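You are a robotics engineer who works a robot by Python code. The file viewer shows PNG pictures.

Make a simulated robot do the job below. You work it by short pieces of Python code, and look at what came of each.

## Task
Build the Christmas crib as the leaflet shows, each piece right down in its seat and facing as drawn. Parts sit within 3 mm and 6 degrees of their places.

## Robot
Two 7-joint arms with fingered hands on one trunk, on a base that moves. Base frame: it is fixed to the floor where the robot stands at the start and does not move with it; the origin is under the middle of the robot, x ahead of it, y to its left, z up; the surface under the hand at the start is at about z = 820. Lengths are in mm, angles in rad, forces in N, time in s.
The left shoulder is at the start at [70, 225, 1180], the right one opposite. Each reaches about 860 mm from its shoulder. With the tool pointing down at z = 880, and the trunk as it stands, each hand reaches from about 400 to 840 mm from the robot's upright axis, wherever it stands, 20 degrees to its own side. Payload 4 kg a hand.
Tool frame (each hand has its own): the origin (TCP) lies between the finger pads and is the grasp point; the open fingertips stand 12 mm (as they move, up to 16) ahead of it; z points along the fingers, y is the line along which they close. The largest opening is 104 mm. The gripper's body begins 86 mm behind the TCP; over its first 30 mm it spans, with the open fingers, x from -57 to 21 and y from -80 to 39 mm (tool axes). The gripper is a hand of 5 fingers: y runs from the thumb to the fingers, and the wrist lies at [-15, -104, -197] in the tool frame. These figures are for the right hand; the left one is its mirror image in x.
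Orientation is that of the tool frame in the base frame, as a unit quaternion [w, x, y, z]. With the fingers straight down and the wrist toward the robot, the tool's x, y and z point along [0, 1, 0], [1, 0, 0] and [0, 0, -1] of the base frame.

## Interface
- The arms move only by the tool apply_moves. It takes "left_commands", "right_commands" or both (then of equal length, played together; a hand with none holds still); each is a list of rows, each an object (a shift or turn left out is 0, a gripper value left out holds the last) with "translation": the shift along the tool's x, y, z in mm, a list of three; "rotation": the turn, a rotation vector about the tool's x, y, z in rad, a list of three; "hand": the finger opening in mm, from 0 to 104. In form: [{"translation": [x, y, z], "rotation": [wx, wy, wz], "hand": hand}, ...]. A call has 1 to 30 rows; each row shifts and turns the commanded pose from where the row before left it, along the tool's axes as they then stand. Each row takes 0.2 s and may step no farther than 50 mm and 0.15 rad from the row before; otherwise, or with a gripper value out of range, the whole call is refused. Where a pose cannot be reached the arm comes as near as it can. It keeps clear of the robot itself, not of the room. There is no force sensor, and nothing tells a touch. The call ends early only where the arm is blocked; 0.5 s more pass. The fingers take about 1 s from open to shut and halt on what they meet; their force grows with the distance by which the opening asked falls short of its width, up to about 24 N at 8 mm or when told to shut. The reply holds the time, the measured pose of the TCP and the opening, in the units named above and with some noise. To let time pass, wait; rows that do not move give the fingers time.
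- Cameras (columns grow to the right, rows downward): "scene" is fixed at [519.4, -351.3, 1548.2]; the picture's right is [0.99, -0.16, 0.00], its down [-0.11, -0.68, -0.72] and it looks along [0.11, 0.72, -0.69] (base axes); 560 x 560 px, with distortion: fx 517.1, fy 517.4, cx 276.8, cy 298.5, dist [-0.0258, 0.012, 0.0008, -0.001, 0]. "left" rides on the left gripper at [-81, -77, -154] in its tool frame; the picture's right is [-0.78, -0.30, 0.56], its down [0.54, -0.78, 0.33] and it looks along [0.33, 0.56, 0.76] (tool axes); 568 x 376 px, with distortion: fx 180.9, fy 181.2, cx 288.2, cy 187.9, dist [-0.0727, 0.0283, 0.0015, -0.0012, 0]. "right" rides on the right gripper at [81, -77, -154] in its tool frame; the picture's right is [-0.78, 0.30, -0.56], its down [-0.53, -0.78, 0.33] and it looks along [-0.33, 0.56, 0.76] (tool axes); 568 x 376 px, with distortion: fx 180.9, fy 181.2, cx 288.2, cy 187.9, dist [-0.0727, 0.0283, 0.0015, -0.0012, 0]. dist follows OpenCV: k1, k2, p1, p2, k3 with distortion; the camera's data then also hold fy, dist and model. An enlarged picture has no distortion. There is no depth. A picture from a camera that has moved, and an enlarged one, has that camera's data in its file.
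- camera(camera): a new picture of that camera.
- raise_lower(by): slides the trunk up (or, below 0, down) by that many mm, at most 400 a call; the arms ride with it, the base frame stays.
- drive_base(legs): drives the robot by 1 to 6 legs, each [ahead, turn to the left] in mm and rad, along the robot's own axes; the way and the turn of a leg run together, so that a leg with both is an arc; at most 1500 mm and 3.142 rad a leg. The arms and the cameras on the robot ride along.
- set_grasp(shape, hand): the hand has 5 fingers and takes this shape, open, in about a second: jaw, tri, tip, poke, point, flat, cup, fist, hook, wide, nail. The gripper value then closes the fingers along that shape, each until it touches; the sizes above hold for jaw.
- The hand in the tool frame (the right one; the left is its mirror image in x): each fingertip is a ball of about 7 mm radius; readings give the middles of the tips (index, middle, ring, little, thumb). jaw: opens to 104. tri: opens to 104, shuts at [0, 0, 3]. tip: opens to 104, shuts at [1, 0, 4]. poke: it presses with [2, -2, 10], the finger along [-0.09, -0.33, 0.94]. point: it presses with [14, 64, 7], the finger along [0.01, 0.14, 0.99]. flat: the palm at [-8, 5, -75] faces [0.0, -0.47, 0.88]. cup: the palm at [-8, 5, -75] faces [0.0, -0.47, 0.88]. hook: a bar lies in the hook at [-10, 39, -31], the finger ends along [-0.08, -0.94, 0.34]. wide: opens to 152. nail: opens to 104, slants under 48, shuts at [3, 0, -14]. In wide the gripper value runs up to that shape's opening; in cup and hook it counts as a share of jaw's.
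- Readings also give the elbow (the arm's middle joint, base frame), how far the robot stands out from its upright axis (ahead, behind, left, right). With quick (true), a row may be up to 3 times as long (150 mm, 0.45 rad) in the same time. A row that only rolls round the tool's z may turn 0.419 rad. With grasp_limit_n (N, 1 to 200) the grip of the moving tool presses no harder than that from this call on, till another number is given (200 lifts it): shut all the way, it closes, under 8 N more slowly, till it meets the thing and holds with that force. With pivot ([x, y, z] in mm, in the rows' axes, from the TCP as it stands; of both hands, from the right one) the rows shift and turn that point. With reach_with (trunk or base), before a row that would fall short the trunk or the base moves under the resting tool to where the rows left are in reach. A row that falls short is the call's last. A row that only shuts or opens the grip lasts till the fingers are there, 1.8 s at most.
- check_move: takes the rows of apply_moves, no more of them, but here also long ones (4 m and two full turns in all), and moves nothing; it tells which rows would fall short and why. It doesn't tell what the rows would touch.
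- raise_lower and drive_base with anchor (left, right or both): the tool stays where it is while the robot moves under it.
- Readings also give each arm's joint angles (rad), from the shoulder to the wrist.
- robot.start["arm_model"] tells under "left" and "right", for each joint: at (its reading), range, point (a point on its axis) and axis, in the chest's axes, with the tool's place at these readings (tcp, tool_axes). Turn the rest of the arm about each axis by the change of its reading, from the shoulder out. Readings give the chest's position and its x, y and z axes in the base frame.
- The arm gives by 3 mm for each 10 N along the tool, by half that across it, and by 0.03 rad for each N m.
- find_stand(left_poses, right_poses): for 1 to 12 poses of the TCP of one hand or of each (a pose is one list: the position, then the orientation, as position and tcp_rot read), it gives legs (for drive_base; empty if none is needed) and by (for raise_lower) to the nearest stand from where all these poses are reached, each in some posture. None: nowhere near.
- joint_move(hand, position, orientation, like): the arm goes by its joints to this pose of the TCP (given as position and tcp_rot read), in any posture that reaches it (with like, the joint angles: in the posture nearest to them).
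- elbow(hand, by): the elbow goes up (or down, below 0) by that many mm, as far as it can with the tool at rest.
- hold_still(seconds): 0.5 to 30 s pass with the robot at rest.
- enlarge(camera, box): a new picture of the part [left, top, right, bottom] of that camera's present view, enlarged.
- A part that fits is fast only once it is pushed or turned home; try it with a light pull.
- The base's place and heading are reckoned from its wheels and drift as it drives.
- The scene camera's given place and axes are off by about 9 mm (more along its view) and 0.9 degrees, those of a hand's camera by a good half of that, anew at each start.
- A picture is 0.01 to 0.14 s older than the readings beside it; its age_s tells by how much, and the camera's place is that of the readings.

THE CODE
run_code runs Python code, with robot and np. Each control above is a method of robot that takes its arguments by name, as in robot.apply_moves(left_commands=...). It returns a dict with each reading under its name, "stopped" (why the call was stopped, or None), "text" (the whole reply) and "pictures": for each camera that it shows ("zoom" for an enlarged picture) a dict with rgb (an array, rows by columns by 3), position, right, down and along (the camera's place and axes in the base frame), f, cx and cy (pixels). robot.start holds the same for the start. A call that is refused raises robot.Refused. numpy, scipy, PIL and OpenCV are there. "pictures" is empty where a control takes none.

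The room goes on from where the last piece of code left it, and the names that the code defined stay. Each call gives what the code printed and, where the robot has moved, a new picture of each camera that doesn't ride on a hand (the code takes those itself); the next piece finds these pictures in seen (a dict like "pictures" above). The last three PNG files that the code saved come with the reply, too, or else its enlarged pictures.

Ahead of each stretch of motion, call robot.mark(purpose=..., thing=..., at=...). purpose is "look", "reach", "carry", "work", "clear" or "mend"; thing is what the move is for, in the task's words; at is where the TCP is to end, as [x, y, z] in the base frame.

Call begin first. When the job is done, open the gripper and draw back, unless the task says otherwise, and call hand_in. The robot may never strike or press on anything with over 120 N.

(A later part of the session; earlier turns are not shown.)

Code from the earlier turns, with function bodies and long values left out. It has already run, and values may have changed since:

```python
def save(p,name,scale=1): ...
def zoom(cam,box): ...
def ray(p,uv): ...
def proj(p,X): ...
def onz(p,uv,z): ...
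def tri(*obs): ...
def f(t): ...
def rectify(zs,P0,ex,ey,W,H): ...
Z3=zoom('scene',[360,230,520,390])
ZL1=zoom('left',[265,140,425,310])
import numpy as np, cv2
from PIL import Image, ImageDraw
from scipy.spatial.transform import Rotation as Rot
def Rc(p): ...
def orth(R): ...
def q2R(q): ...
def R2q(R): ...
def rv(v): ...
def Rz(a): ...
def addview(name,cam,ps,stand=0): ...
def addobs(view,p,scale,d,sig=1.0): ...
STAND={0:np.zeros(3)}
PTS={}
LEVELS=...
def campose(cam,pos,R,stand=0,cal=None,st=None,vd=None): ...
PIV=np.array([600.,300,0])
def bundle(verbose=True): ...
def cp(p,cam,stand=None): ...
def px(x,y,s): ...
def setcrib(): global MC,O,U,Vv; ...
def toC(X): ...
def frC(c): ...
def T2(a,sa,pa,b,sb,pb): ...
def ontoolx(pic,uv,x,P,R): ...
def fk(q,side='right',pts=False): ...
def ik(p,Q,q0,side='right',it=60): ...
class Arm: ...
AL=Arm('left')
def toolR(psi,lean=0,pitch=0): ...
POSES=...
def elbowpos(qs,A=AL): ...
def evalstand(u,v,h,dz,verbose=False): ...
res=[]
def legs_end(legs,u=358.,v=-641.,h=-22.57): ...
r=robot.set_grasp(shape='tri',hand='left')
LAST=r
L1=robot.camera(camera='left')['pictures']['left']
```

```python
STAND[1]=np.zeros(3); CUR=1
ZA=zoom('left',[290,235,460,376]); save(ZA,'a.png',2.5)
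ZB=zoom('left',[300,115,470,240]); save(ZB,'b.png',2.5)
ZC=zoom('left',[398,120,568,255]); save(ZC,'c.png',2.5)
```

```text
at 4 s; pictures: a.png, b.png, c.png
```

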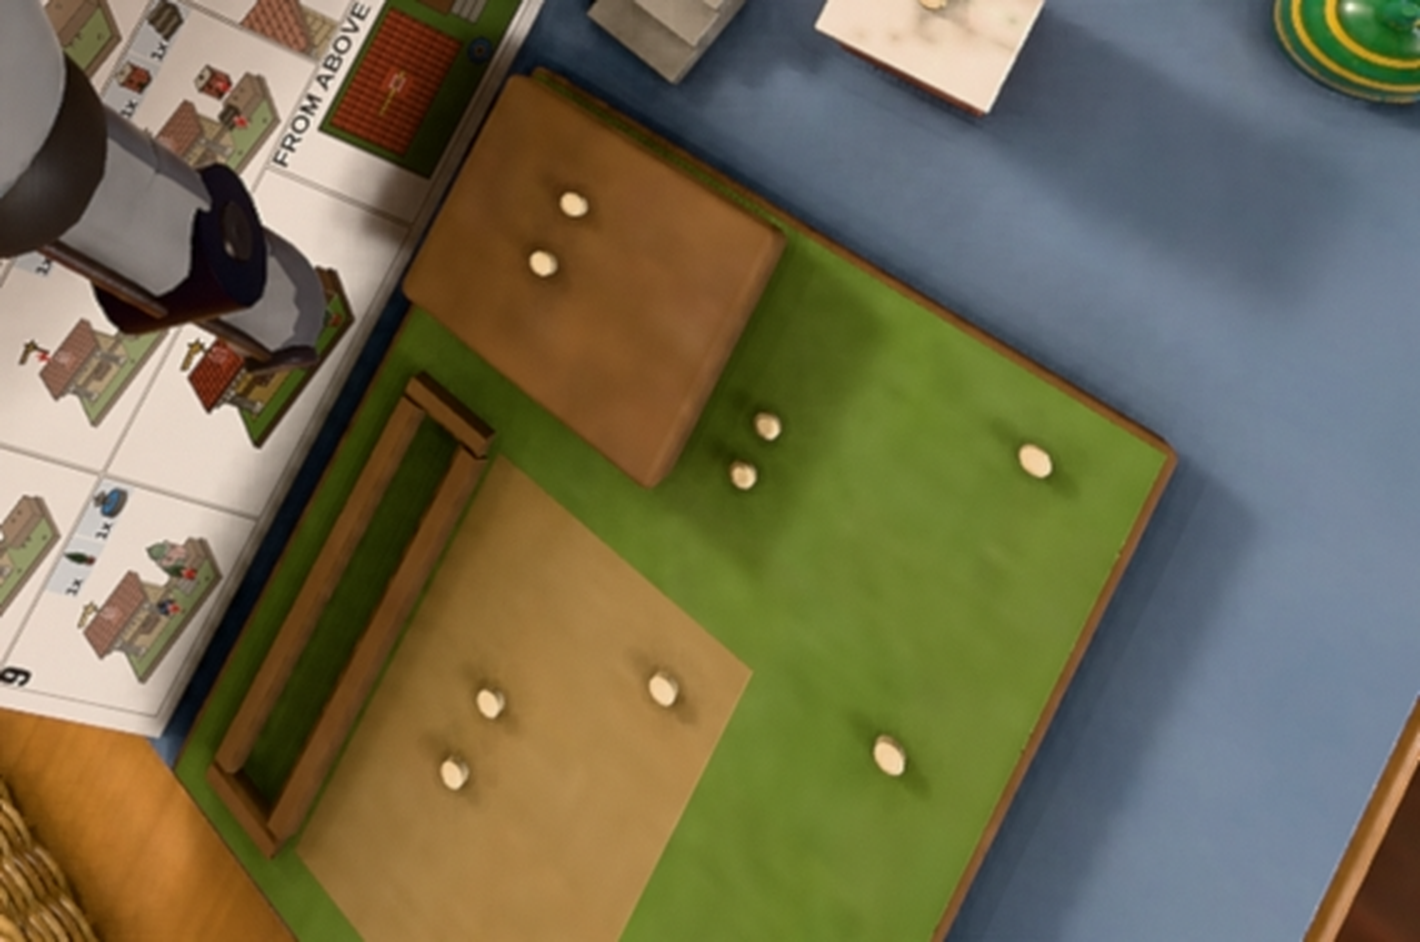

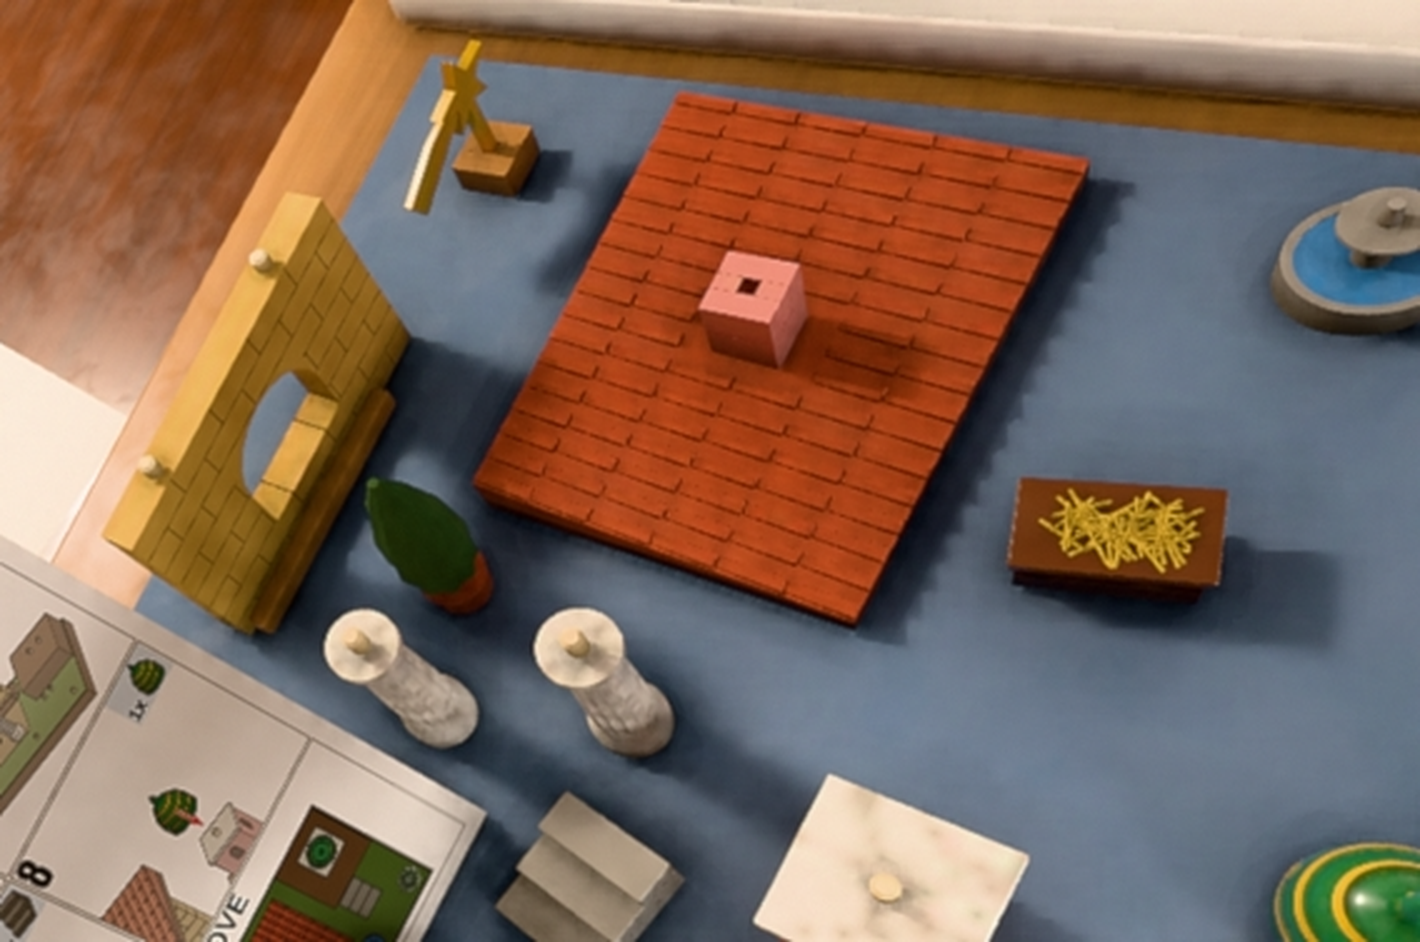

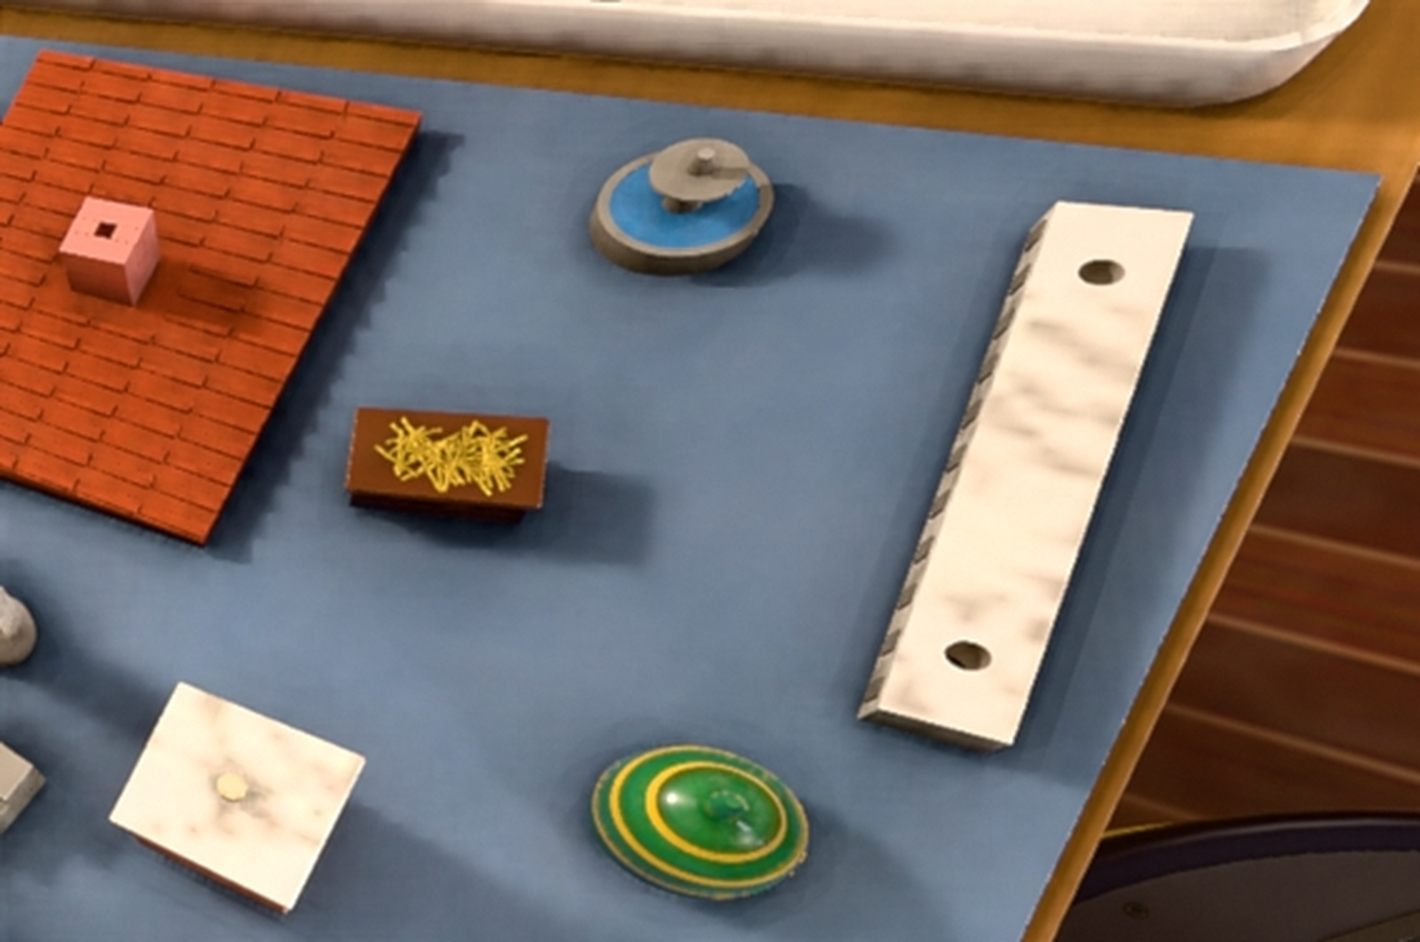

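```python
addview('L1','left',[L1],1)
addobs('L1',ZA,2.5,dict(pToR=(573,204),pToL=(542,263),pStR=(767,425),pStL=(742,475),pTree=(1035,461),pFou=(889,756),pColR=(663,689),pManR=(489,703),pManL=(453,773),sandFR=(752,671)))
addobs('L0',ZL1,2.5,dict(pTree=(964,299)))
addobs('L1',ZB,2.5,dict(wpR=(259,257),wpL=(148,464),wBR=(287,193),wFR=(322,198),wFL=(130,552),wBL=(104,537),wFRb=(410,336),colB=(355,640),colA=(574,642),towP=(884,886),tow4=(831,774),tow3=(1029,857),tow1=(754,920),ch4=(727,252),ch3=(801,261),ch2=(771,321),ch1=(698,309),chH=(748,286),m4=(1022,479),m3=(1228,489),m2=(1218,586),m1=(1008,568),st3=(567,792),st4=(669,865),st1=(642,904),st2=(539,826),cyp=(373,484)))
addobs('S',Z3,2,dict(wBL=(276,52)))
addobs('L1',ZC,2.5,dict(b4=(1058,202),b3=(1193,212),b2=(1012,745),b1=(876,709),bhR=(1101,272),bhL=(967,655),fou=(705,154),tow2=(290,909)))
LEVELS[0].append('pTree'); LEVELS.append(['wFL','wFR','wBL','wBR']); LEVELS.append(['ch1','ch2','ch3','ch4','chH'])
sol=bundle(); setcrib()
def show(): 
    for k in sorted(PTS): print(k,np.round(toC(PTS[k]),1),end='; ')
show()
R1=robot.camera(camera='right')['pictures']['right']; save(R1,'r.png',2.5)
```

```text
S 46 rms 0.3 [] 0
L0 45 rms 0.4 [] [ 0.  -0.  -0.2  0.1  0.   0.1]
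R0 21 rms 0.51 [] [-0.  -0.  -0.1 -0.1  0.2  0. ]
L1 45 rms 0.39 [] [ 0.  -0.   0.2 -0.1 -0.1 -0. ]
scene [-2.  -3.7  7.4 -5.2 -4.9  3.5]
left [-0.9 -2.6 -3.   0.4 -1.8 -1.5]
right [-1.3  2.   5.1 -3.8 -1.1 -2.2]
{0: array([0., 0., 0.]), 1: array([ 4.2, -5.2, -4.5])}
b1 [ 442.5 -110.4  846.2]; b2 [ 444.6 -136.6  846.3]; b3 [ 620.8 -123.3  846.2]; b4 [618.6 -97.6 846.3]; bhL [ 466.6 -121.8  846.3]; bhR [ 597.  -112.2  846.3]; ch1 [513.  157.4 888.4]; ch2 [513.3 131.  888.4]; ch3 [538.7 130.7 888.4]; ch4 [538.5 157.4 888.4]; chH [526.  144.1 888.4]; colA [360.  123.3 946.9]; colB [329.9 193.1 946.9]; cyp [386.7 212.4 953.1]; dome [391.1 -86.9 884.9]; fou [601.4 -16.3 876.9]; m1 [458.   32.7 857.8]; m2 [471.8 -19.1 857.8]; m3 [503.6 -10.7 857.8]; m4 [490.6  40.7 857.8]; pColL [-65.4  -0.  860.7]; pColR [ 65.4  -0.  860.8]; pFou [100.6 -60.1 860.8]; pManL [-15.4  45.  860.8]; pManR [ 14.8  45.1 860.8]; pStL [145.6   7.6 860.7]; pStR [166.1   7.6 860.7]; pToL [172.5  91.5 896.7]; pToR [198.7  91.4 896.7]; pTree [208.9 -59.7 860.8]; sandFR [ 89.2 -20.  852.7]; st1 [294.   84.3 864.2]; st2 [302.1 127.5 864.2]; st3 [318.9 124.3 864.2]; st4 [311.4  81.8 864.2]; tow1 [303.8  45.  908.5]; tow2 [304.   -8.9 908.5]; tow3 [357.7  -8.4 908.5]; tow4 [357.5  44.9 908.5]; towP [330.5  18.3 916.6]; wBL [324.7 313.7 953.4]; wBR [495.5 313.7 953.3]; wFL [324.2 296.3 953.3]; wFR [495.8 296.3 953.4]; wFRb [494.7 296.8 827.6]; wpL [359.6 304.2 961.5]; wpR [460.2 304.4 961.5];
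at 4 s; pictures: r.png
```

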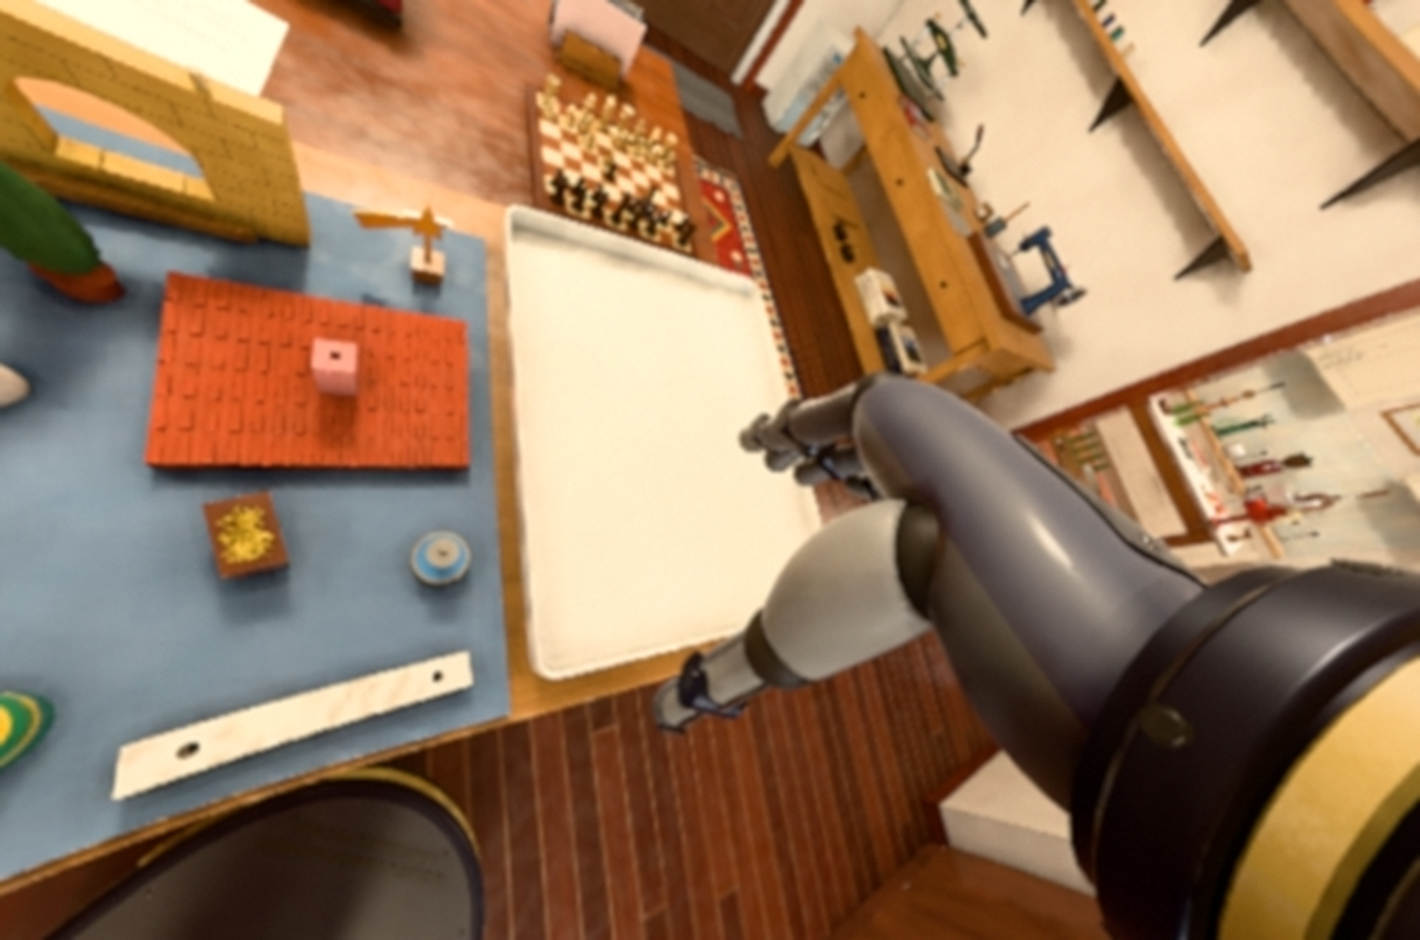

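```python
ZD=zoom('right',[20,60,230,330]); 
ZD1=zoom('right',[30,70,200,200]); ZD2=zoom('right',[30,185,210,325])
from scipy.interpolate import CubicSpline, PchipInterpolator
from scipy.spatial.transform import Slerp
def B2W(P,R):
    s=STAND[CUR]; M=Rz(s[2]/1000); return M@(np.array(P,float)-PIV)+PIV+np.r_[s[:2],0], M@R
def W2B(P,R):
    s=STAND[CUR]; M=Rz(s[2]/1000); return M.T@(np.array(P,float)-PIV-np.r_[s[:2],0])+PIV, M.T@R
def measB(r,side='left'): return np.array(r[side+'_position'],float), q2R(r[side+'_tcp_rot'])
def meas(r=None,side='left'): return B2W(*measB(r or LAST,side))
# commanded poses, odometry frame
CMD={s:measB(LAST,s) for s in('left','right')}
h_=-0.1955
for s in CMD: CMD[s]=(CMD[s][0],Rz(h_)@q2R([0,.70711,.70711,0]))
HAND={'left':104.,'right':104.}
def plan(side,wps,step=36,rstep=0.12,n=None,ease=True,blend=25):
    """wps: list of (P,R) in world; returns list of poses (odometry frame), corners rounded, eased"""
    ps=[CMD[side]]+[W2B(*w) for w in wps]
    P=np.array([p[0] for p in ps]); Rs=Rot.from_matrix(np.array([p[1] for p in ps]))
    ang=(Rs[:-1].inv()*Rs[1:]).magnitude(); d=np.maximum(np.linalg.norm(np.diff(P,axis=0),axis=1),ang*step/rstep)+1e-6
    s=np.r_[0,np.cumsum(d)]; T=s[-1]
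    if n is None: n=max(1,int(np.ceil(T/step+(1.5 if ease and T>step*.5 else 0))))
    # trapezoid speed
    w=np.ones(n)
    if ease and n>=3:
        k=np.arange(n)+.5; ra=min(2,n/2); w=np.minimum(1,np.minimum(k,n-k)/ra+0.12)
    t=np.cumsum(w)/w.sum()*T; sl=Slerp(s,Rs); out=[]
    for ti in t:
        b=min(blend,ti,T-ti); tt=np.clip(ti+np.linspace(-b,b,9),0,T)
        out.append((np.stack([np.interp(tt,s,P[:,j]) for j in range(3)],1).mean(0), sl(tt).mean().as_matrix()))
    out[-1]=ps[-1]
    return out
def rows_of(side,poses,hands=None):
    P,R=CMD[side]; rows=[]
    for i,(p_,Q) in enumerate(poses):
        row=dict(translation=[round(float(a),3) for a in R.T@(p_-P)],rotation=[round(float(a),5) for a in Rot.from_matrix(R.T@Q).as_rotvec()])
        if hands is not None and hands[i] is not None: row['hand']=round(float(hands[i]),1)
        rows.append(row); P,R=p_,Q
    return rows
def report(side='left'):
    P,R=meas(LAST,side); Pc,Rcm=B2W(*CMD[side])
    print(side,'TCP',np.round(toC(P),1),'err',np.round((P-Pc)@MC,1),'rot err(mrad)',np.round(Rot.from_matrix(R@Rcm.T).as_rotvec()@MC*1000,0),'w',LAST[side+'_width'],'q',np.round(LAST[side+'_joint angles'],2),'elbow',np.round(toC(LAST[side+'_elbow'])),'chest z',LAST['chest position'][2],'stop',LAST['stopped'])
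def go(wps,hand=None,hand_from=0.0,hand_to=0.8,check=False,lim=None,**kw):
    global LAST
    poses=plan('left',wps,**kw); n=len(poses); hands=None
    if hand is not None:
        f=np.clip(((np.arange(n)+1)/n-hand_from)/(hand_to-hand_from),0,1); hands=[None if a<=0 else HAND['left']+(hand-HAND['left'])*a for a in f]
        # no tiny changes of the opening
        last=HAND['left']
        for i in range(n):
            if hands[i] is None: continue
            if abs(hands[i]-last)<3.5 or (0<abs(hand-hands[i])<3.5): hands[i]=None
            else: last=hands[i]
        if last!=hand: hands[-1]=hand
    rows=rows_of('left',poses,hands)
    if check: return robot.check_move(left_commands=rows)['text']
    ex={} if lim is None else dict(grasp_limit_n=lim)
    LAST=robot.apply_moves(left_commands=rows,**ex); CMD['left']=poses[-1]
    if hand is not None: HAND['left']=hand
    report()
    if LAST['stopped']: print(LAST['text'])
    return LAST
def W(u,v,z,psi=0,lean=0,pitch=0): return frC([u,v,z]),toolR(psi,lean,pitch)
def at(u,v,z): return [round(float(a),1) for a in W2B(frC([u,v,z]),np.eye(3))[0]]
RBs=Rz(h_); C0=np.array([138.6,-12.7,0])
rt=B2W(C0+RBs@np.array([440,-330,1090.]),RBs@Rz(0.15)@q2R([0,.70711,.70711,0]))
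print(toC(rt[0]))
pr=plan('right',[rt],n=13); pl=plan('left',[W(380,250,1150,-8),W(410,305,1060)],n=13)
rr=rows_of('right',pr); rl=rows_of('left',pl,[None,None,None,90,75,60,48]+[None]*6)
print(robot.check_move(left_commands=rl,right_commands=rr)['text'])
save(ZD1,'a.png',2.5); save(ZD2,'b.png',2.5)
```

```text
[ 945.69513859 -333.3722669  1090.        ]
every row is in reach
left fingertips at the last pose, as now bent (base frame): [[944.0, 333.0, 1057.0], [939.0, 349.0, 1056.0], [872.0, 338.0, 1114.0], [865.0, 349.0, 1117.0], [832.0, 295.0, 1058.0]]
right fingertips at the last pose, as now bent (base frame): [[565.0, -419.0, 1087.0], [565.0, -436.0, 1086.0], [564.0, -453.0, 1090.0], [561.0, -467.0, 1109.0], [447.0, -419.0, 1088.0]]
at 4 s; pictures: scene, a.png, b.png
```

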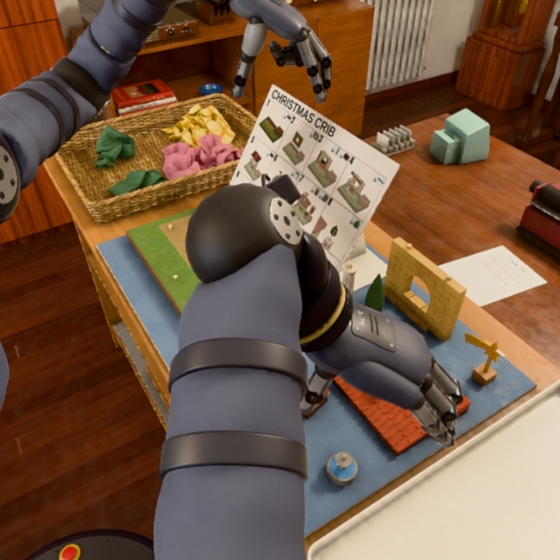

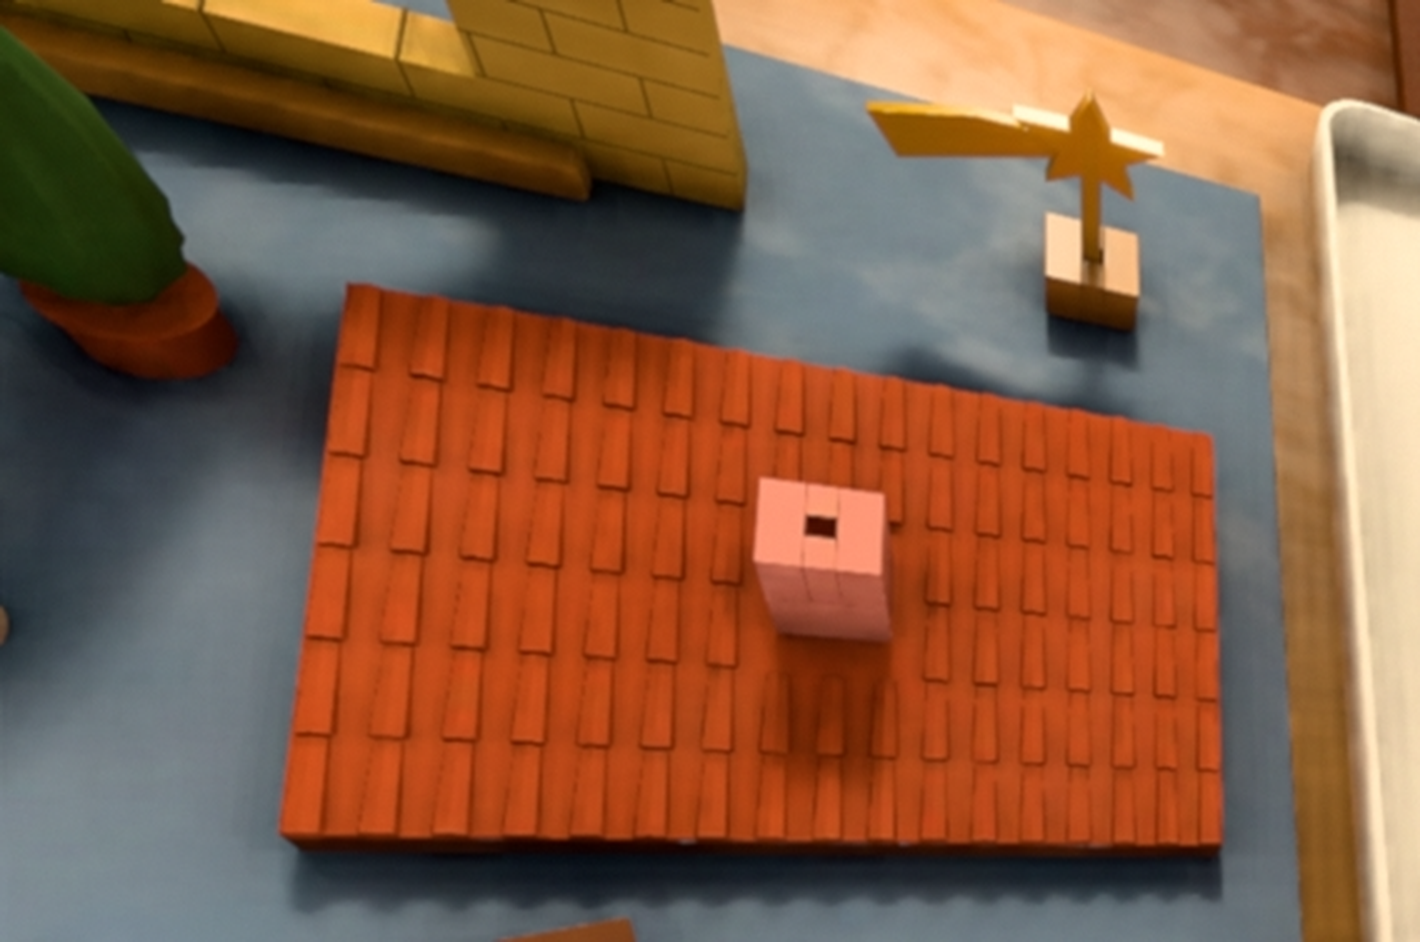

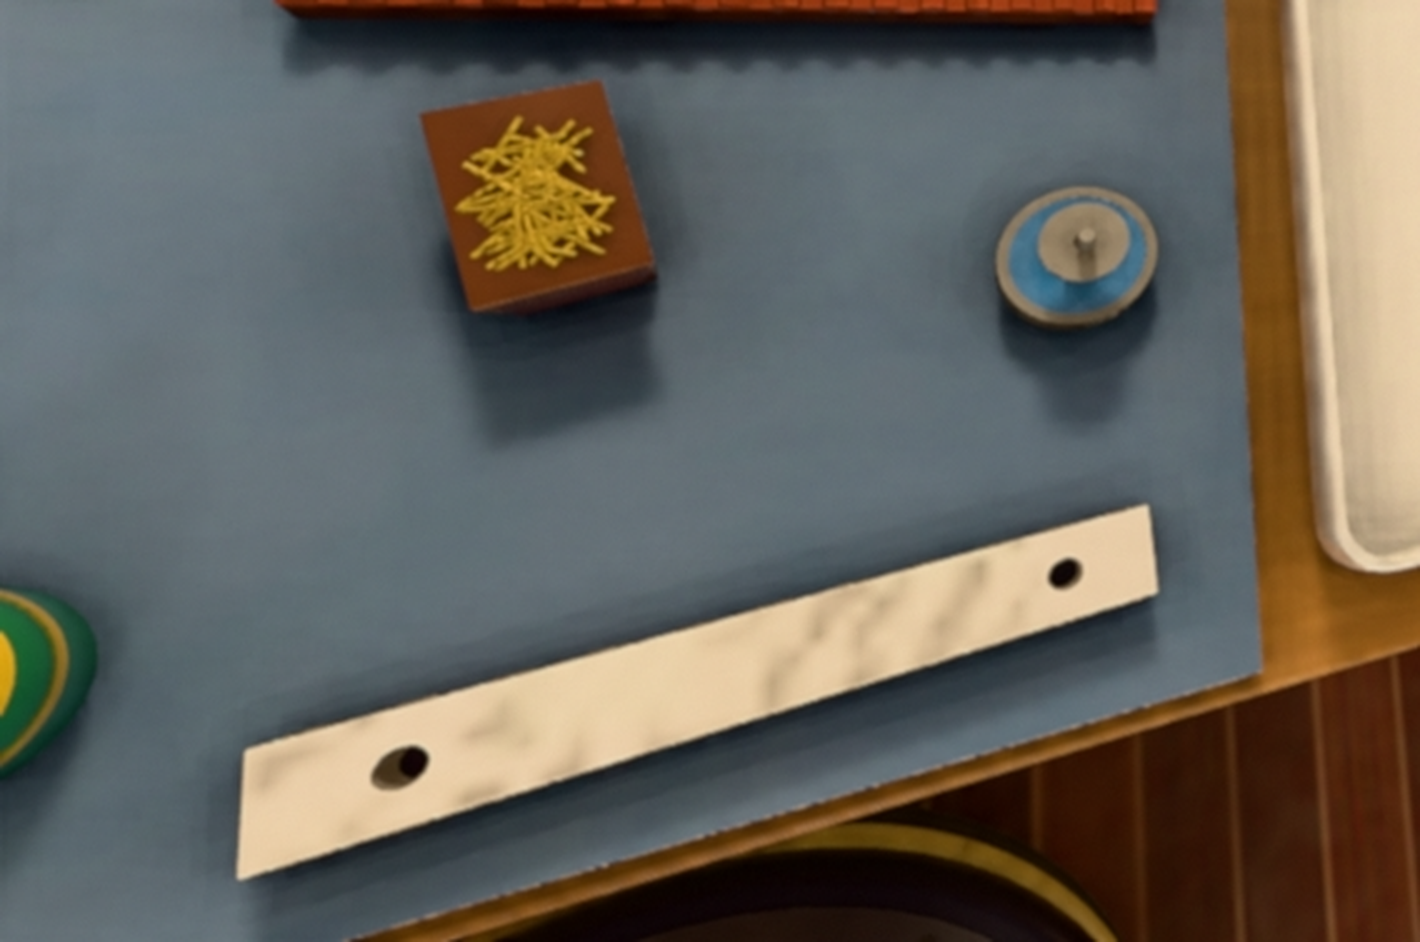

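```python
addview('R1','right',[R1],1)
addobs('R1',ZD1,2.5,dict(ch1=(760,478),ch4=(885,492),ch3=(883,574),ch2=(754,561),chH=(821,526),wFRb=(740,210)))
addobs('R1',ZD2,2.5,dict(m1=(420,114),m4=(601,81),m3=(655,265),m2=(471,311),b1=(245,749),b2=(236,880),b3=(1158,593),b4=(1148,504),bhL=(400,767),bhR=(1065,573),fou=(1086,235)))
LAST=robot.apply_moves(left_commands=rl,right_commands=rr); CMD['left']=pl[-1]; CMD['right']=pr[-1]; HAND['left']=48
report(); report('right'); print(LAST['left_fingertips'])
L2=robot.camera(camera='left')['pictures']['left']; save(L2,'l.png',2.5)
```

```text
left TCP [ 411.5  304.8 1058.7] err [ 1.5 -0.2 -1.3] rot err(mrad) [ 2. -6. -2.] w 47.5 q [-1.03  2.37  0.53  1.24  1.57 -0.74  1.11] elbow [ 211.  -29. 1375.] chest z 1261.3 stop None
right TCP [ 946.  -334.8 1090. ] err [ 0.3 -1.4  0. ] rot err(mrad) [ 0.  0. -5.] w 103.6 q [ 1.31  1.54 -1.21  2.29 -1.9   1.12 -2.47] elbow [ 939. -745. 1264.] chest z 1261.3 stop None
[[-8.5, 30.9, 3.8], [7.7, 30.7, 4.2], [24.9, -7.7, -56.1], [35.4, -8.1, -62.3], [-0.5, -31.8, 3.7]]
at 7 s; pictures: scene, l.png
```

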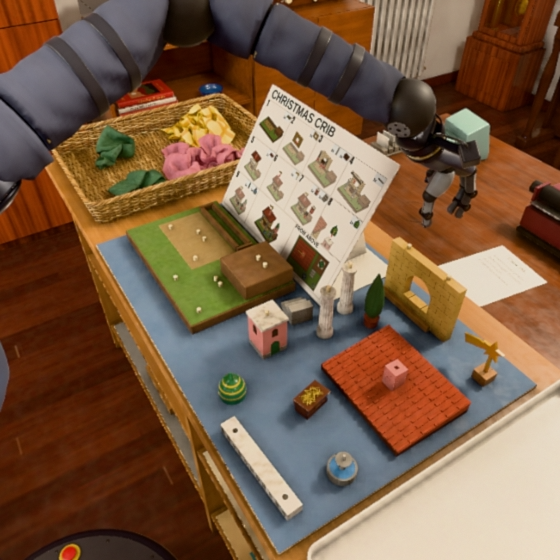

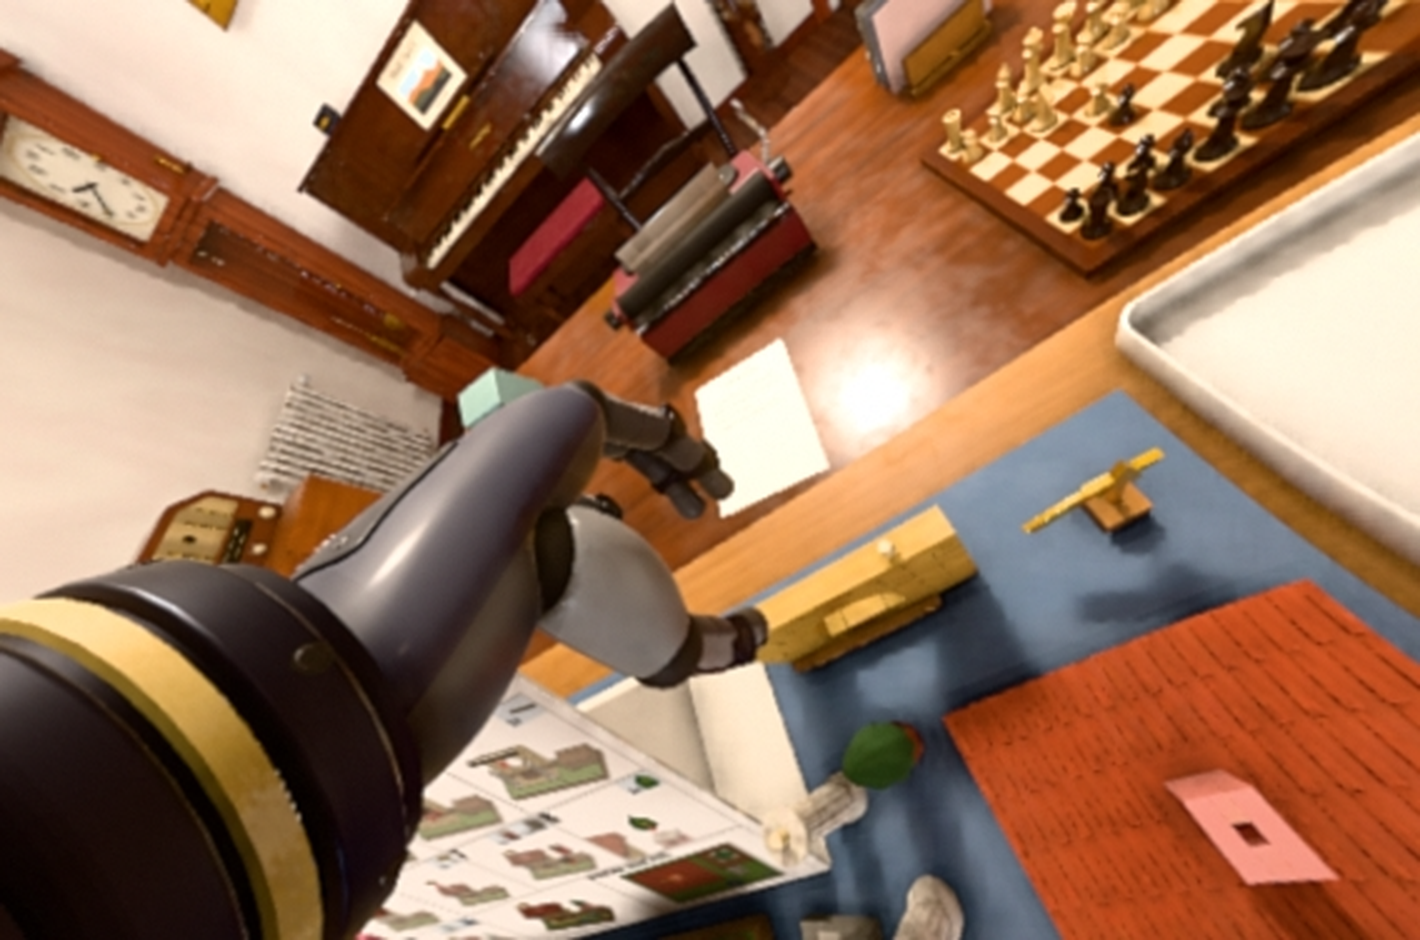

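```python
ZA=zoom('left',[295,150,485,290]); save(ZA,'a.png',2.5)
ZB=zoom('left',[370,225,560,376]); save(ZB,'b.png',2.5)
Z6=zoom('scene',[150,240,260,350]); save(Z6,'c.png',2)
```

```text
at 7 s; pictures: a.png, b.png, c.png
```

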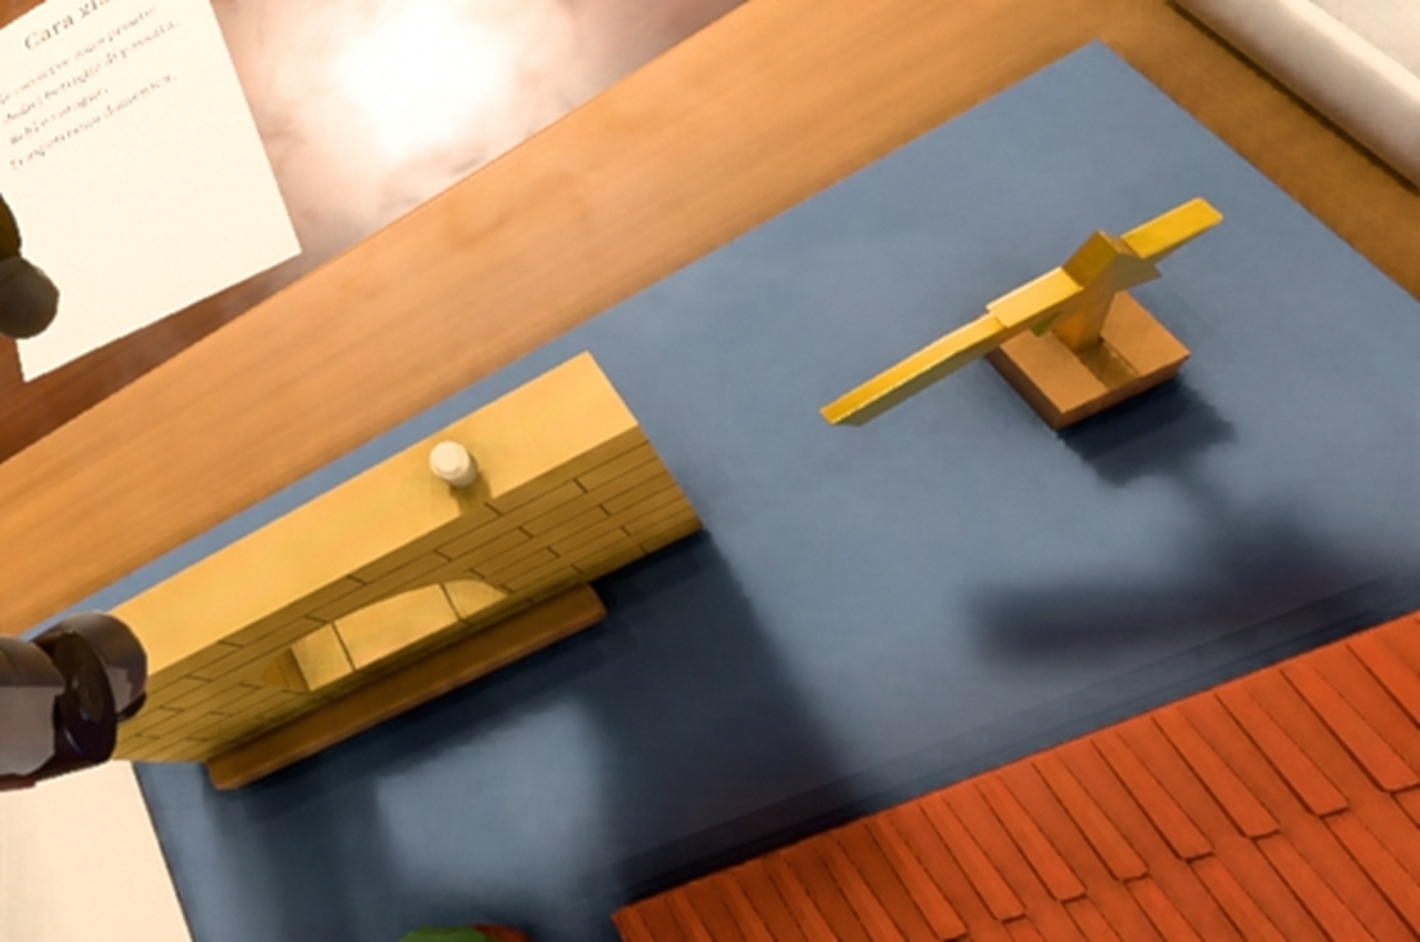

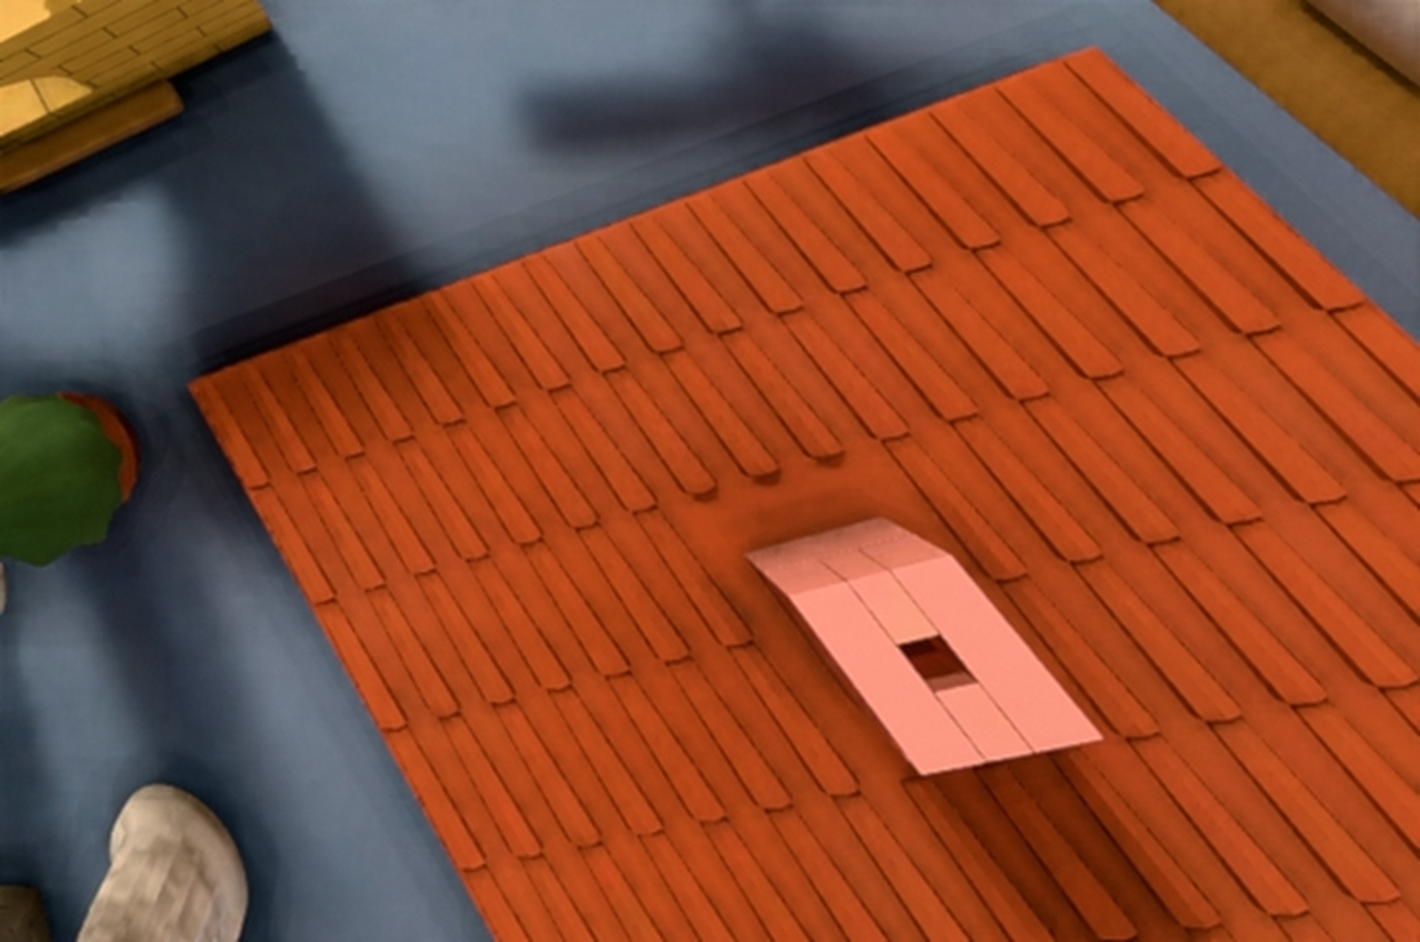

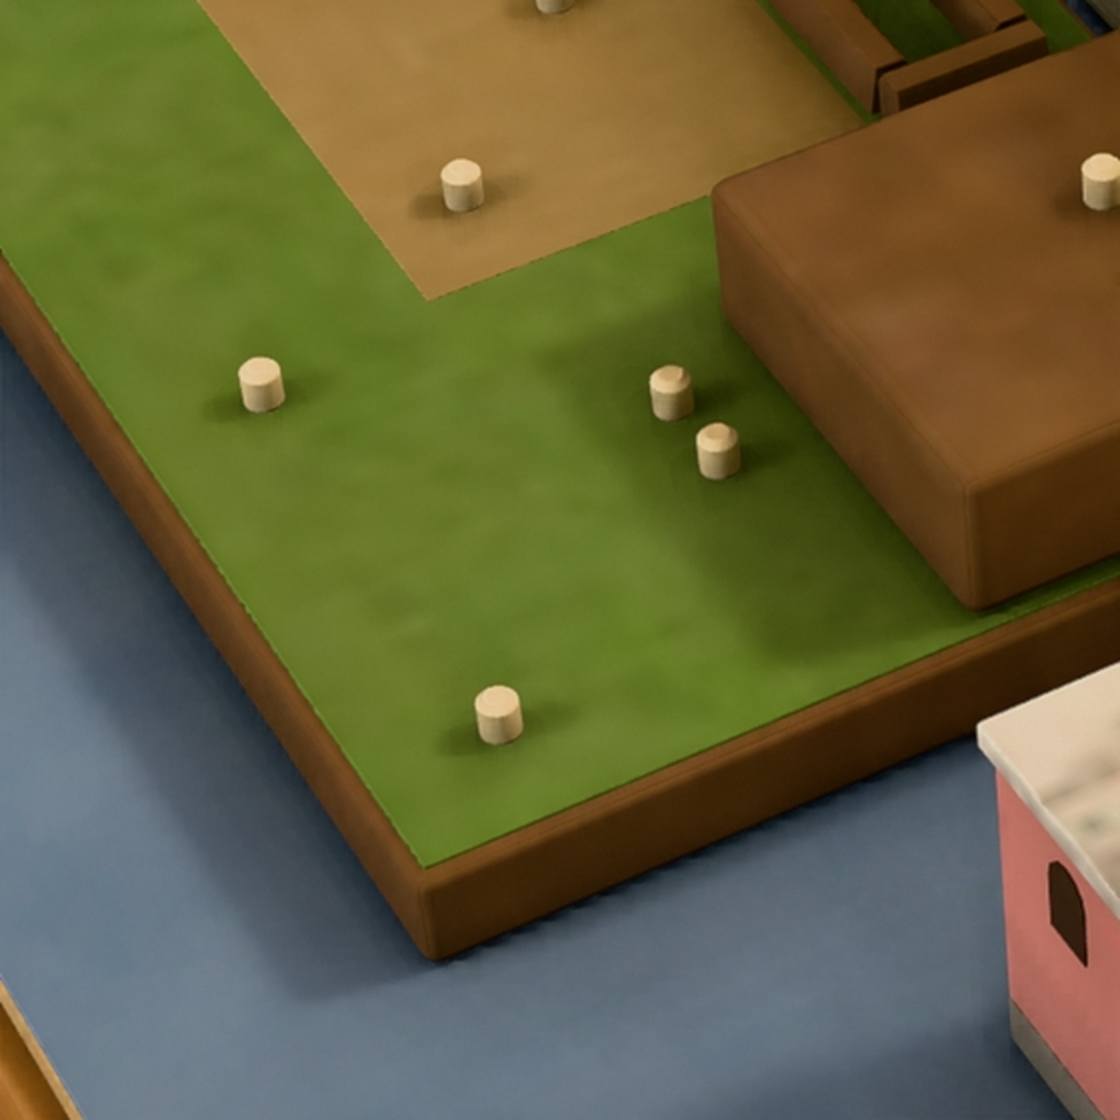

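```python
addview('L2','left',[L2],1)
addobs('L2',ZA,2.5,dict(wpR=(449,459),wBR=(587,351),wFR=(638,423),wFRb=(705,529),matBR=(1098,40)))
addobs('L2',ZB,2.5,dict(ch1=(790,597),ch4=(949,553),ch3=(1102,739),ch2=(924,774),chH=(937,662)))
addobs('R1',ZD1,2.5,dict(matBR=(1258,196)))
addobs('S',Z6,2,dict(pTree=(498,695),sandFR=(427,299),pFou=(260,367),pColR=(461,169),pStL=(671,374),pStR=(717,432)))
LEVELS.append(['matBR','wFRb'])
sol=bundle(); setcrib(); show(); print()
report()
print(go([W(410,305,938),W(410,305,1100),W(360,150,1130),W(0,104,1130),W(0,104,965)],check=True,step=45))
```

```text
S 52 rms 0.49 [] 0
L0 45 rms 0.4 [] [-0.   0.1 -0.2  0.1  0.4  0.2]
R0 21 rms 0.51 [] [ 0.  -0.1 -0.1 -0.6  0.2 -0.2]
L1 45 rms 0.41 [] [ 0.1 -0.1  0.4 -0.4 -0.5  0.3]
R1 18 rms 0.43 [] [-0.   0.2  0.   0.6 -0.3  0.3]
L2 10 rms 0.44 [] [-0.  -0.  -0.1  0.2  0.  -0.4]
scene [-2.6 -5.   9.8 -4.  -5.3  1.4]
left [-0.8 -2.5 -3.2  1.7 -3.6 -3. ]
right [-2.4  1.7  3.6 -0.1 -1.  -1.1]
{0: array([0., 0., 0.]), 1: array([ 2.4, -3.7, -4.2])}
b1 [ 439.8 -110.2  848.9]; b2 [ 441.6 -136.3  849. ]; b3 [ 617.2 -123.5  848.9]; b4 [615.2 -97.8 848.9]; bhL [ 463.6 -121.6  849. ]; bhR [ 593.5 -112.3  848.9]; ch1 [510.4 155.8 891.5]; ch2 [510.6 129.8 891.5]; ch3 [536.1 129.8 891.5]; ch4 [536.  156.2 891.5]; chH [523.3 142.9 891.5]; colA [357.9 122.3 949.7]; colB [327.9 192.  949.7]; cyp [384.6 211.1 956. ]; dome [388.5 -86.8 887.4]; fou [598.1 -16.9 879.6]; m1 [455.4  32.2 860.7]; m2 [468.8 -19.5 860.6]; m3 [500.8 -11.2 860.7]; m4 [487.7  40.1 860.7]; matBR [646.7 362.  831.7]; pColL [-64.7   0.  864.8]; pColR [ 64.7   0.  864.9]; pFou [ 99.7 -59.7 864.8]; pManL [-15.   44.8 864.8]; pManR [ 14.9  44.8 864.8]; pStL [144.3   7.7 864.8]; pStR [164.5   7.6 864.9]; pToL [171.1  91.  899.8]; pToR [197.3  90.9 899.8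]; pTree [207.1 -59.4 864.9]; sandFR [ 88.3 -19.8 856.2]; st1 [292.2  83.8 867.3]; st2 [300.2 126.8 867.3]; st3 [317.  123.5 867.3]; st4 [309.4  81.2 867.3]; tow1 [301.8  44.6 911.2]; tow2 [301.9  -9.1 911.2]; tow3 [355.3  -8.7 911.2]; tow4 [355.2  44.4 911.2]; towP [328.3  17.9 919.3]; wBL [322.8 312.2 956.2]; wBR [492.9 312.2 956.2]; wFL [322.3 294.8 956.2]; wFR [493.2 294.6 956.2]; wFRb [492.3 294.1 831.7]; wpL [357.8 302.6 964.3]; wpR [457.9 303.1 964.3]; 
left TCP [ 409.3  303.3 1058.7] err [ 1.5 -0.2 -1.3] rot err(mrad) [ 2. -6. -2.] w 47.5 q [-1.03  2.37  0.53  1.24  1.57 -0.74  1.11] elbow [ 210.  -28. 1375.] chest z 1261.3 stop None
left hand would fall short: row 3, 4 (row 3: joint 1, 2 at its end (1 is at the shoulder); short by 4.0 mm and 0.0 rad; another posture of the arm reaches the last pose; with reach_with the robot looks for a place from which the rows are in reach)
left fingertips at the last pose, as now bent (base frame): [[578.0, 620.0, 961.0], [571.0, 636.0, 961.0], [530.0, 637.0, 1020.0], [525.0, 646.0, 1027.0], [517.0, 604.0, 962.0]]
at 7 s; pictures: scene
```

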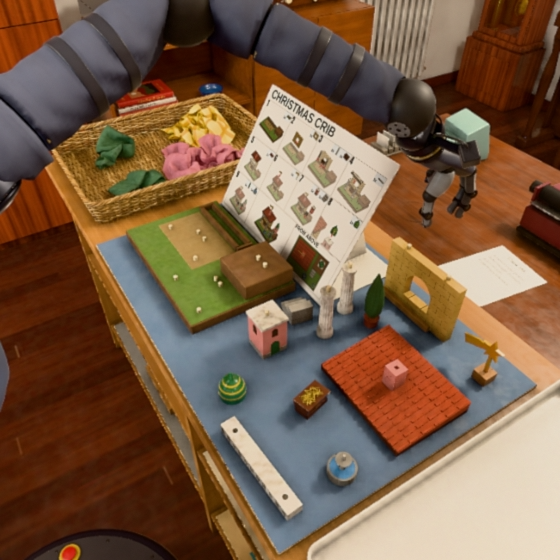

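```python
def chest(r=None):
    r=r or LAST; return np.array(r['chest position'],float), orth(np.array(r['chest axes'],float).T)
def postures(w,dz=0,n=144):
    C,RB=chest(); C=C+[0,0,dz]; P,R=W2B(*w); qs,D=AL.solve(RB.T@(P-C),RB.T@R,n)
    if qs is None: return None,D,None
    E=np.array([toC(B2W(C+RB@e,np.eye(3))[0]) for e in elbowpos(qs)])
    return qs,D,E
for dz in (0,-30,-60,-80):
    qs,D,E=postures(W(408,303,940),dz); ok=(qs[:,1]>1.57)&(qs[:,5]<0)&(qs[:,0]<0); mg=AL.margin(qs[ok]).min(1); i=mg.argmax(); print(dz,round(D),np.round(qs[ok][i],2),round(mg[i],2),np.round(E[ok][i]))
J=sol.jac; Cov=np.linalg.inv(J.T@J); print('sd cal',np.round(np.sqrt(np.diag(Cov))[:21],1),'pt',np.round(np.sqrt(np.diag(Cov))[-3:],2))
def draw(p,scale,pts=None,lines=None,circ=None,name='a.png',crop=None):
    im=Image.fromarray(np.asarray(p['rgb']).astype('uint8')); im=im.resize((int(im.width*scale),int(im.height*scale)),Image.LANCZOS); d=ImageDraw.Draw(im)
    f=lambda X:(proj(p,X)+.5)*scale
    for X in (pts if pts is not None else []):
        x,y=f(X)[0]; d.line([x-4,y,x+4,y],fill=(255,0,255)); d.line([x,y-4,x,y+4],fill=(255,0,255))
    for L in (lines or []):
        col=(0,255,255)
        if isinstance(L,tuple): L,col=L
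        d.line([tuple(a) for a in f(np.array(L))],fill=col)
    for X,r_ in (circ or []):
        x,y=f(X)[0]; dist=(np.array(X)-p['position'])@p['along']; q=r_/dist*p['f']*scale; d.ellipse([x-q,y-q,x+q,y+q],outline=(0,255,0))
    if crop: im=im.crop(crop)
    im.save(name); return im
def zoomat(cam,X,size=None,ref=None):
    """enlarged picture round world point X; calibrated"""
    q=cp(robot.camera(camera=cam)['pictures'][cam],cam); c=proj(q,X)[0]; H,Wd=q['rgb'].shape[:2]
    w=size or Wd/6; h=w*H/Wd; x0=np.clip(c[0]-w/2,0,Wd-w); y0=np.clip(c[1]-h/2,0,H-h)
    raw=zoom(cam,[x0,y0,x0+w,y0+h]); z=cp(raw,cam); z['raw']=raw; return z
P,R=meas(); tips=P+np.array(LAST['left_fingertips'])@R.T
z=zoomat('scene',P); draw(z,2,circ=[(t,7) for t in tips],name='a.png')
zl=zoomat('left',P,130); draw(zl,2.5,circ=[(t,7) for t in tips[[0,1,4]]],name='b.png')
```

```text
0 558 [-1.21  2.61  0.15  1.16  1.72 -0.34  1.32] -0.06 [ 294.  -13. 1343.]
-30 552 [-1.15  2.56  0.21  1.19  1.7  -0.42  1.27] 0.0 [ 276.  -17. 1329.]
-60 548 [-1.09  2.5   0.31  1.22  1.65 -0.52  1.22] 0.06 [ 253.  -20. 1308.]
-80 546 [-1.05  2.47  0.33  1.23  1.65 -0.57  1.18] 0.09 [ 244.  -24. 1295.]
sd cal [2.7 2.8 3.4 2.5 2.4 2.4 1.8 1.6 2.4 1.8 2.5 2.3 2.2 1.8 2.4 2.7 3.  2.7
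 1.1 1.  1.5] pt [2.   2.   2.77]
at 7 s; pictures: a.png, b.png
```

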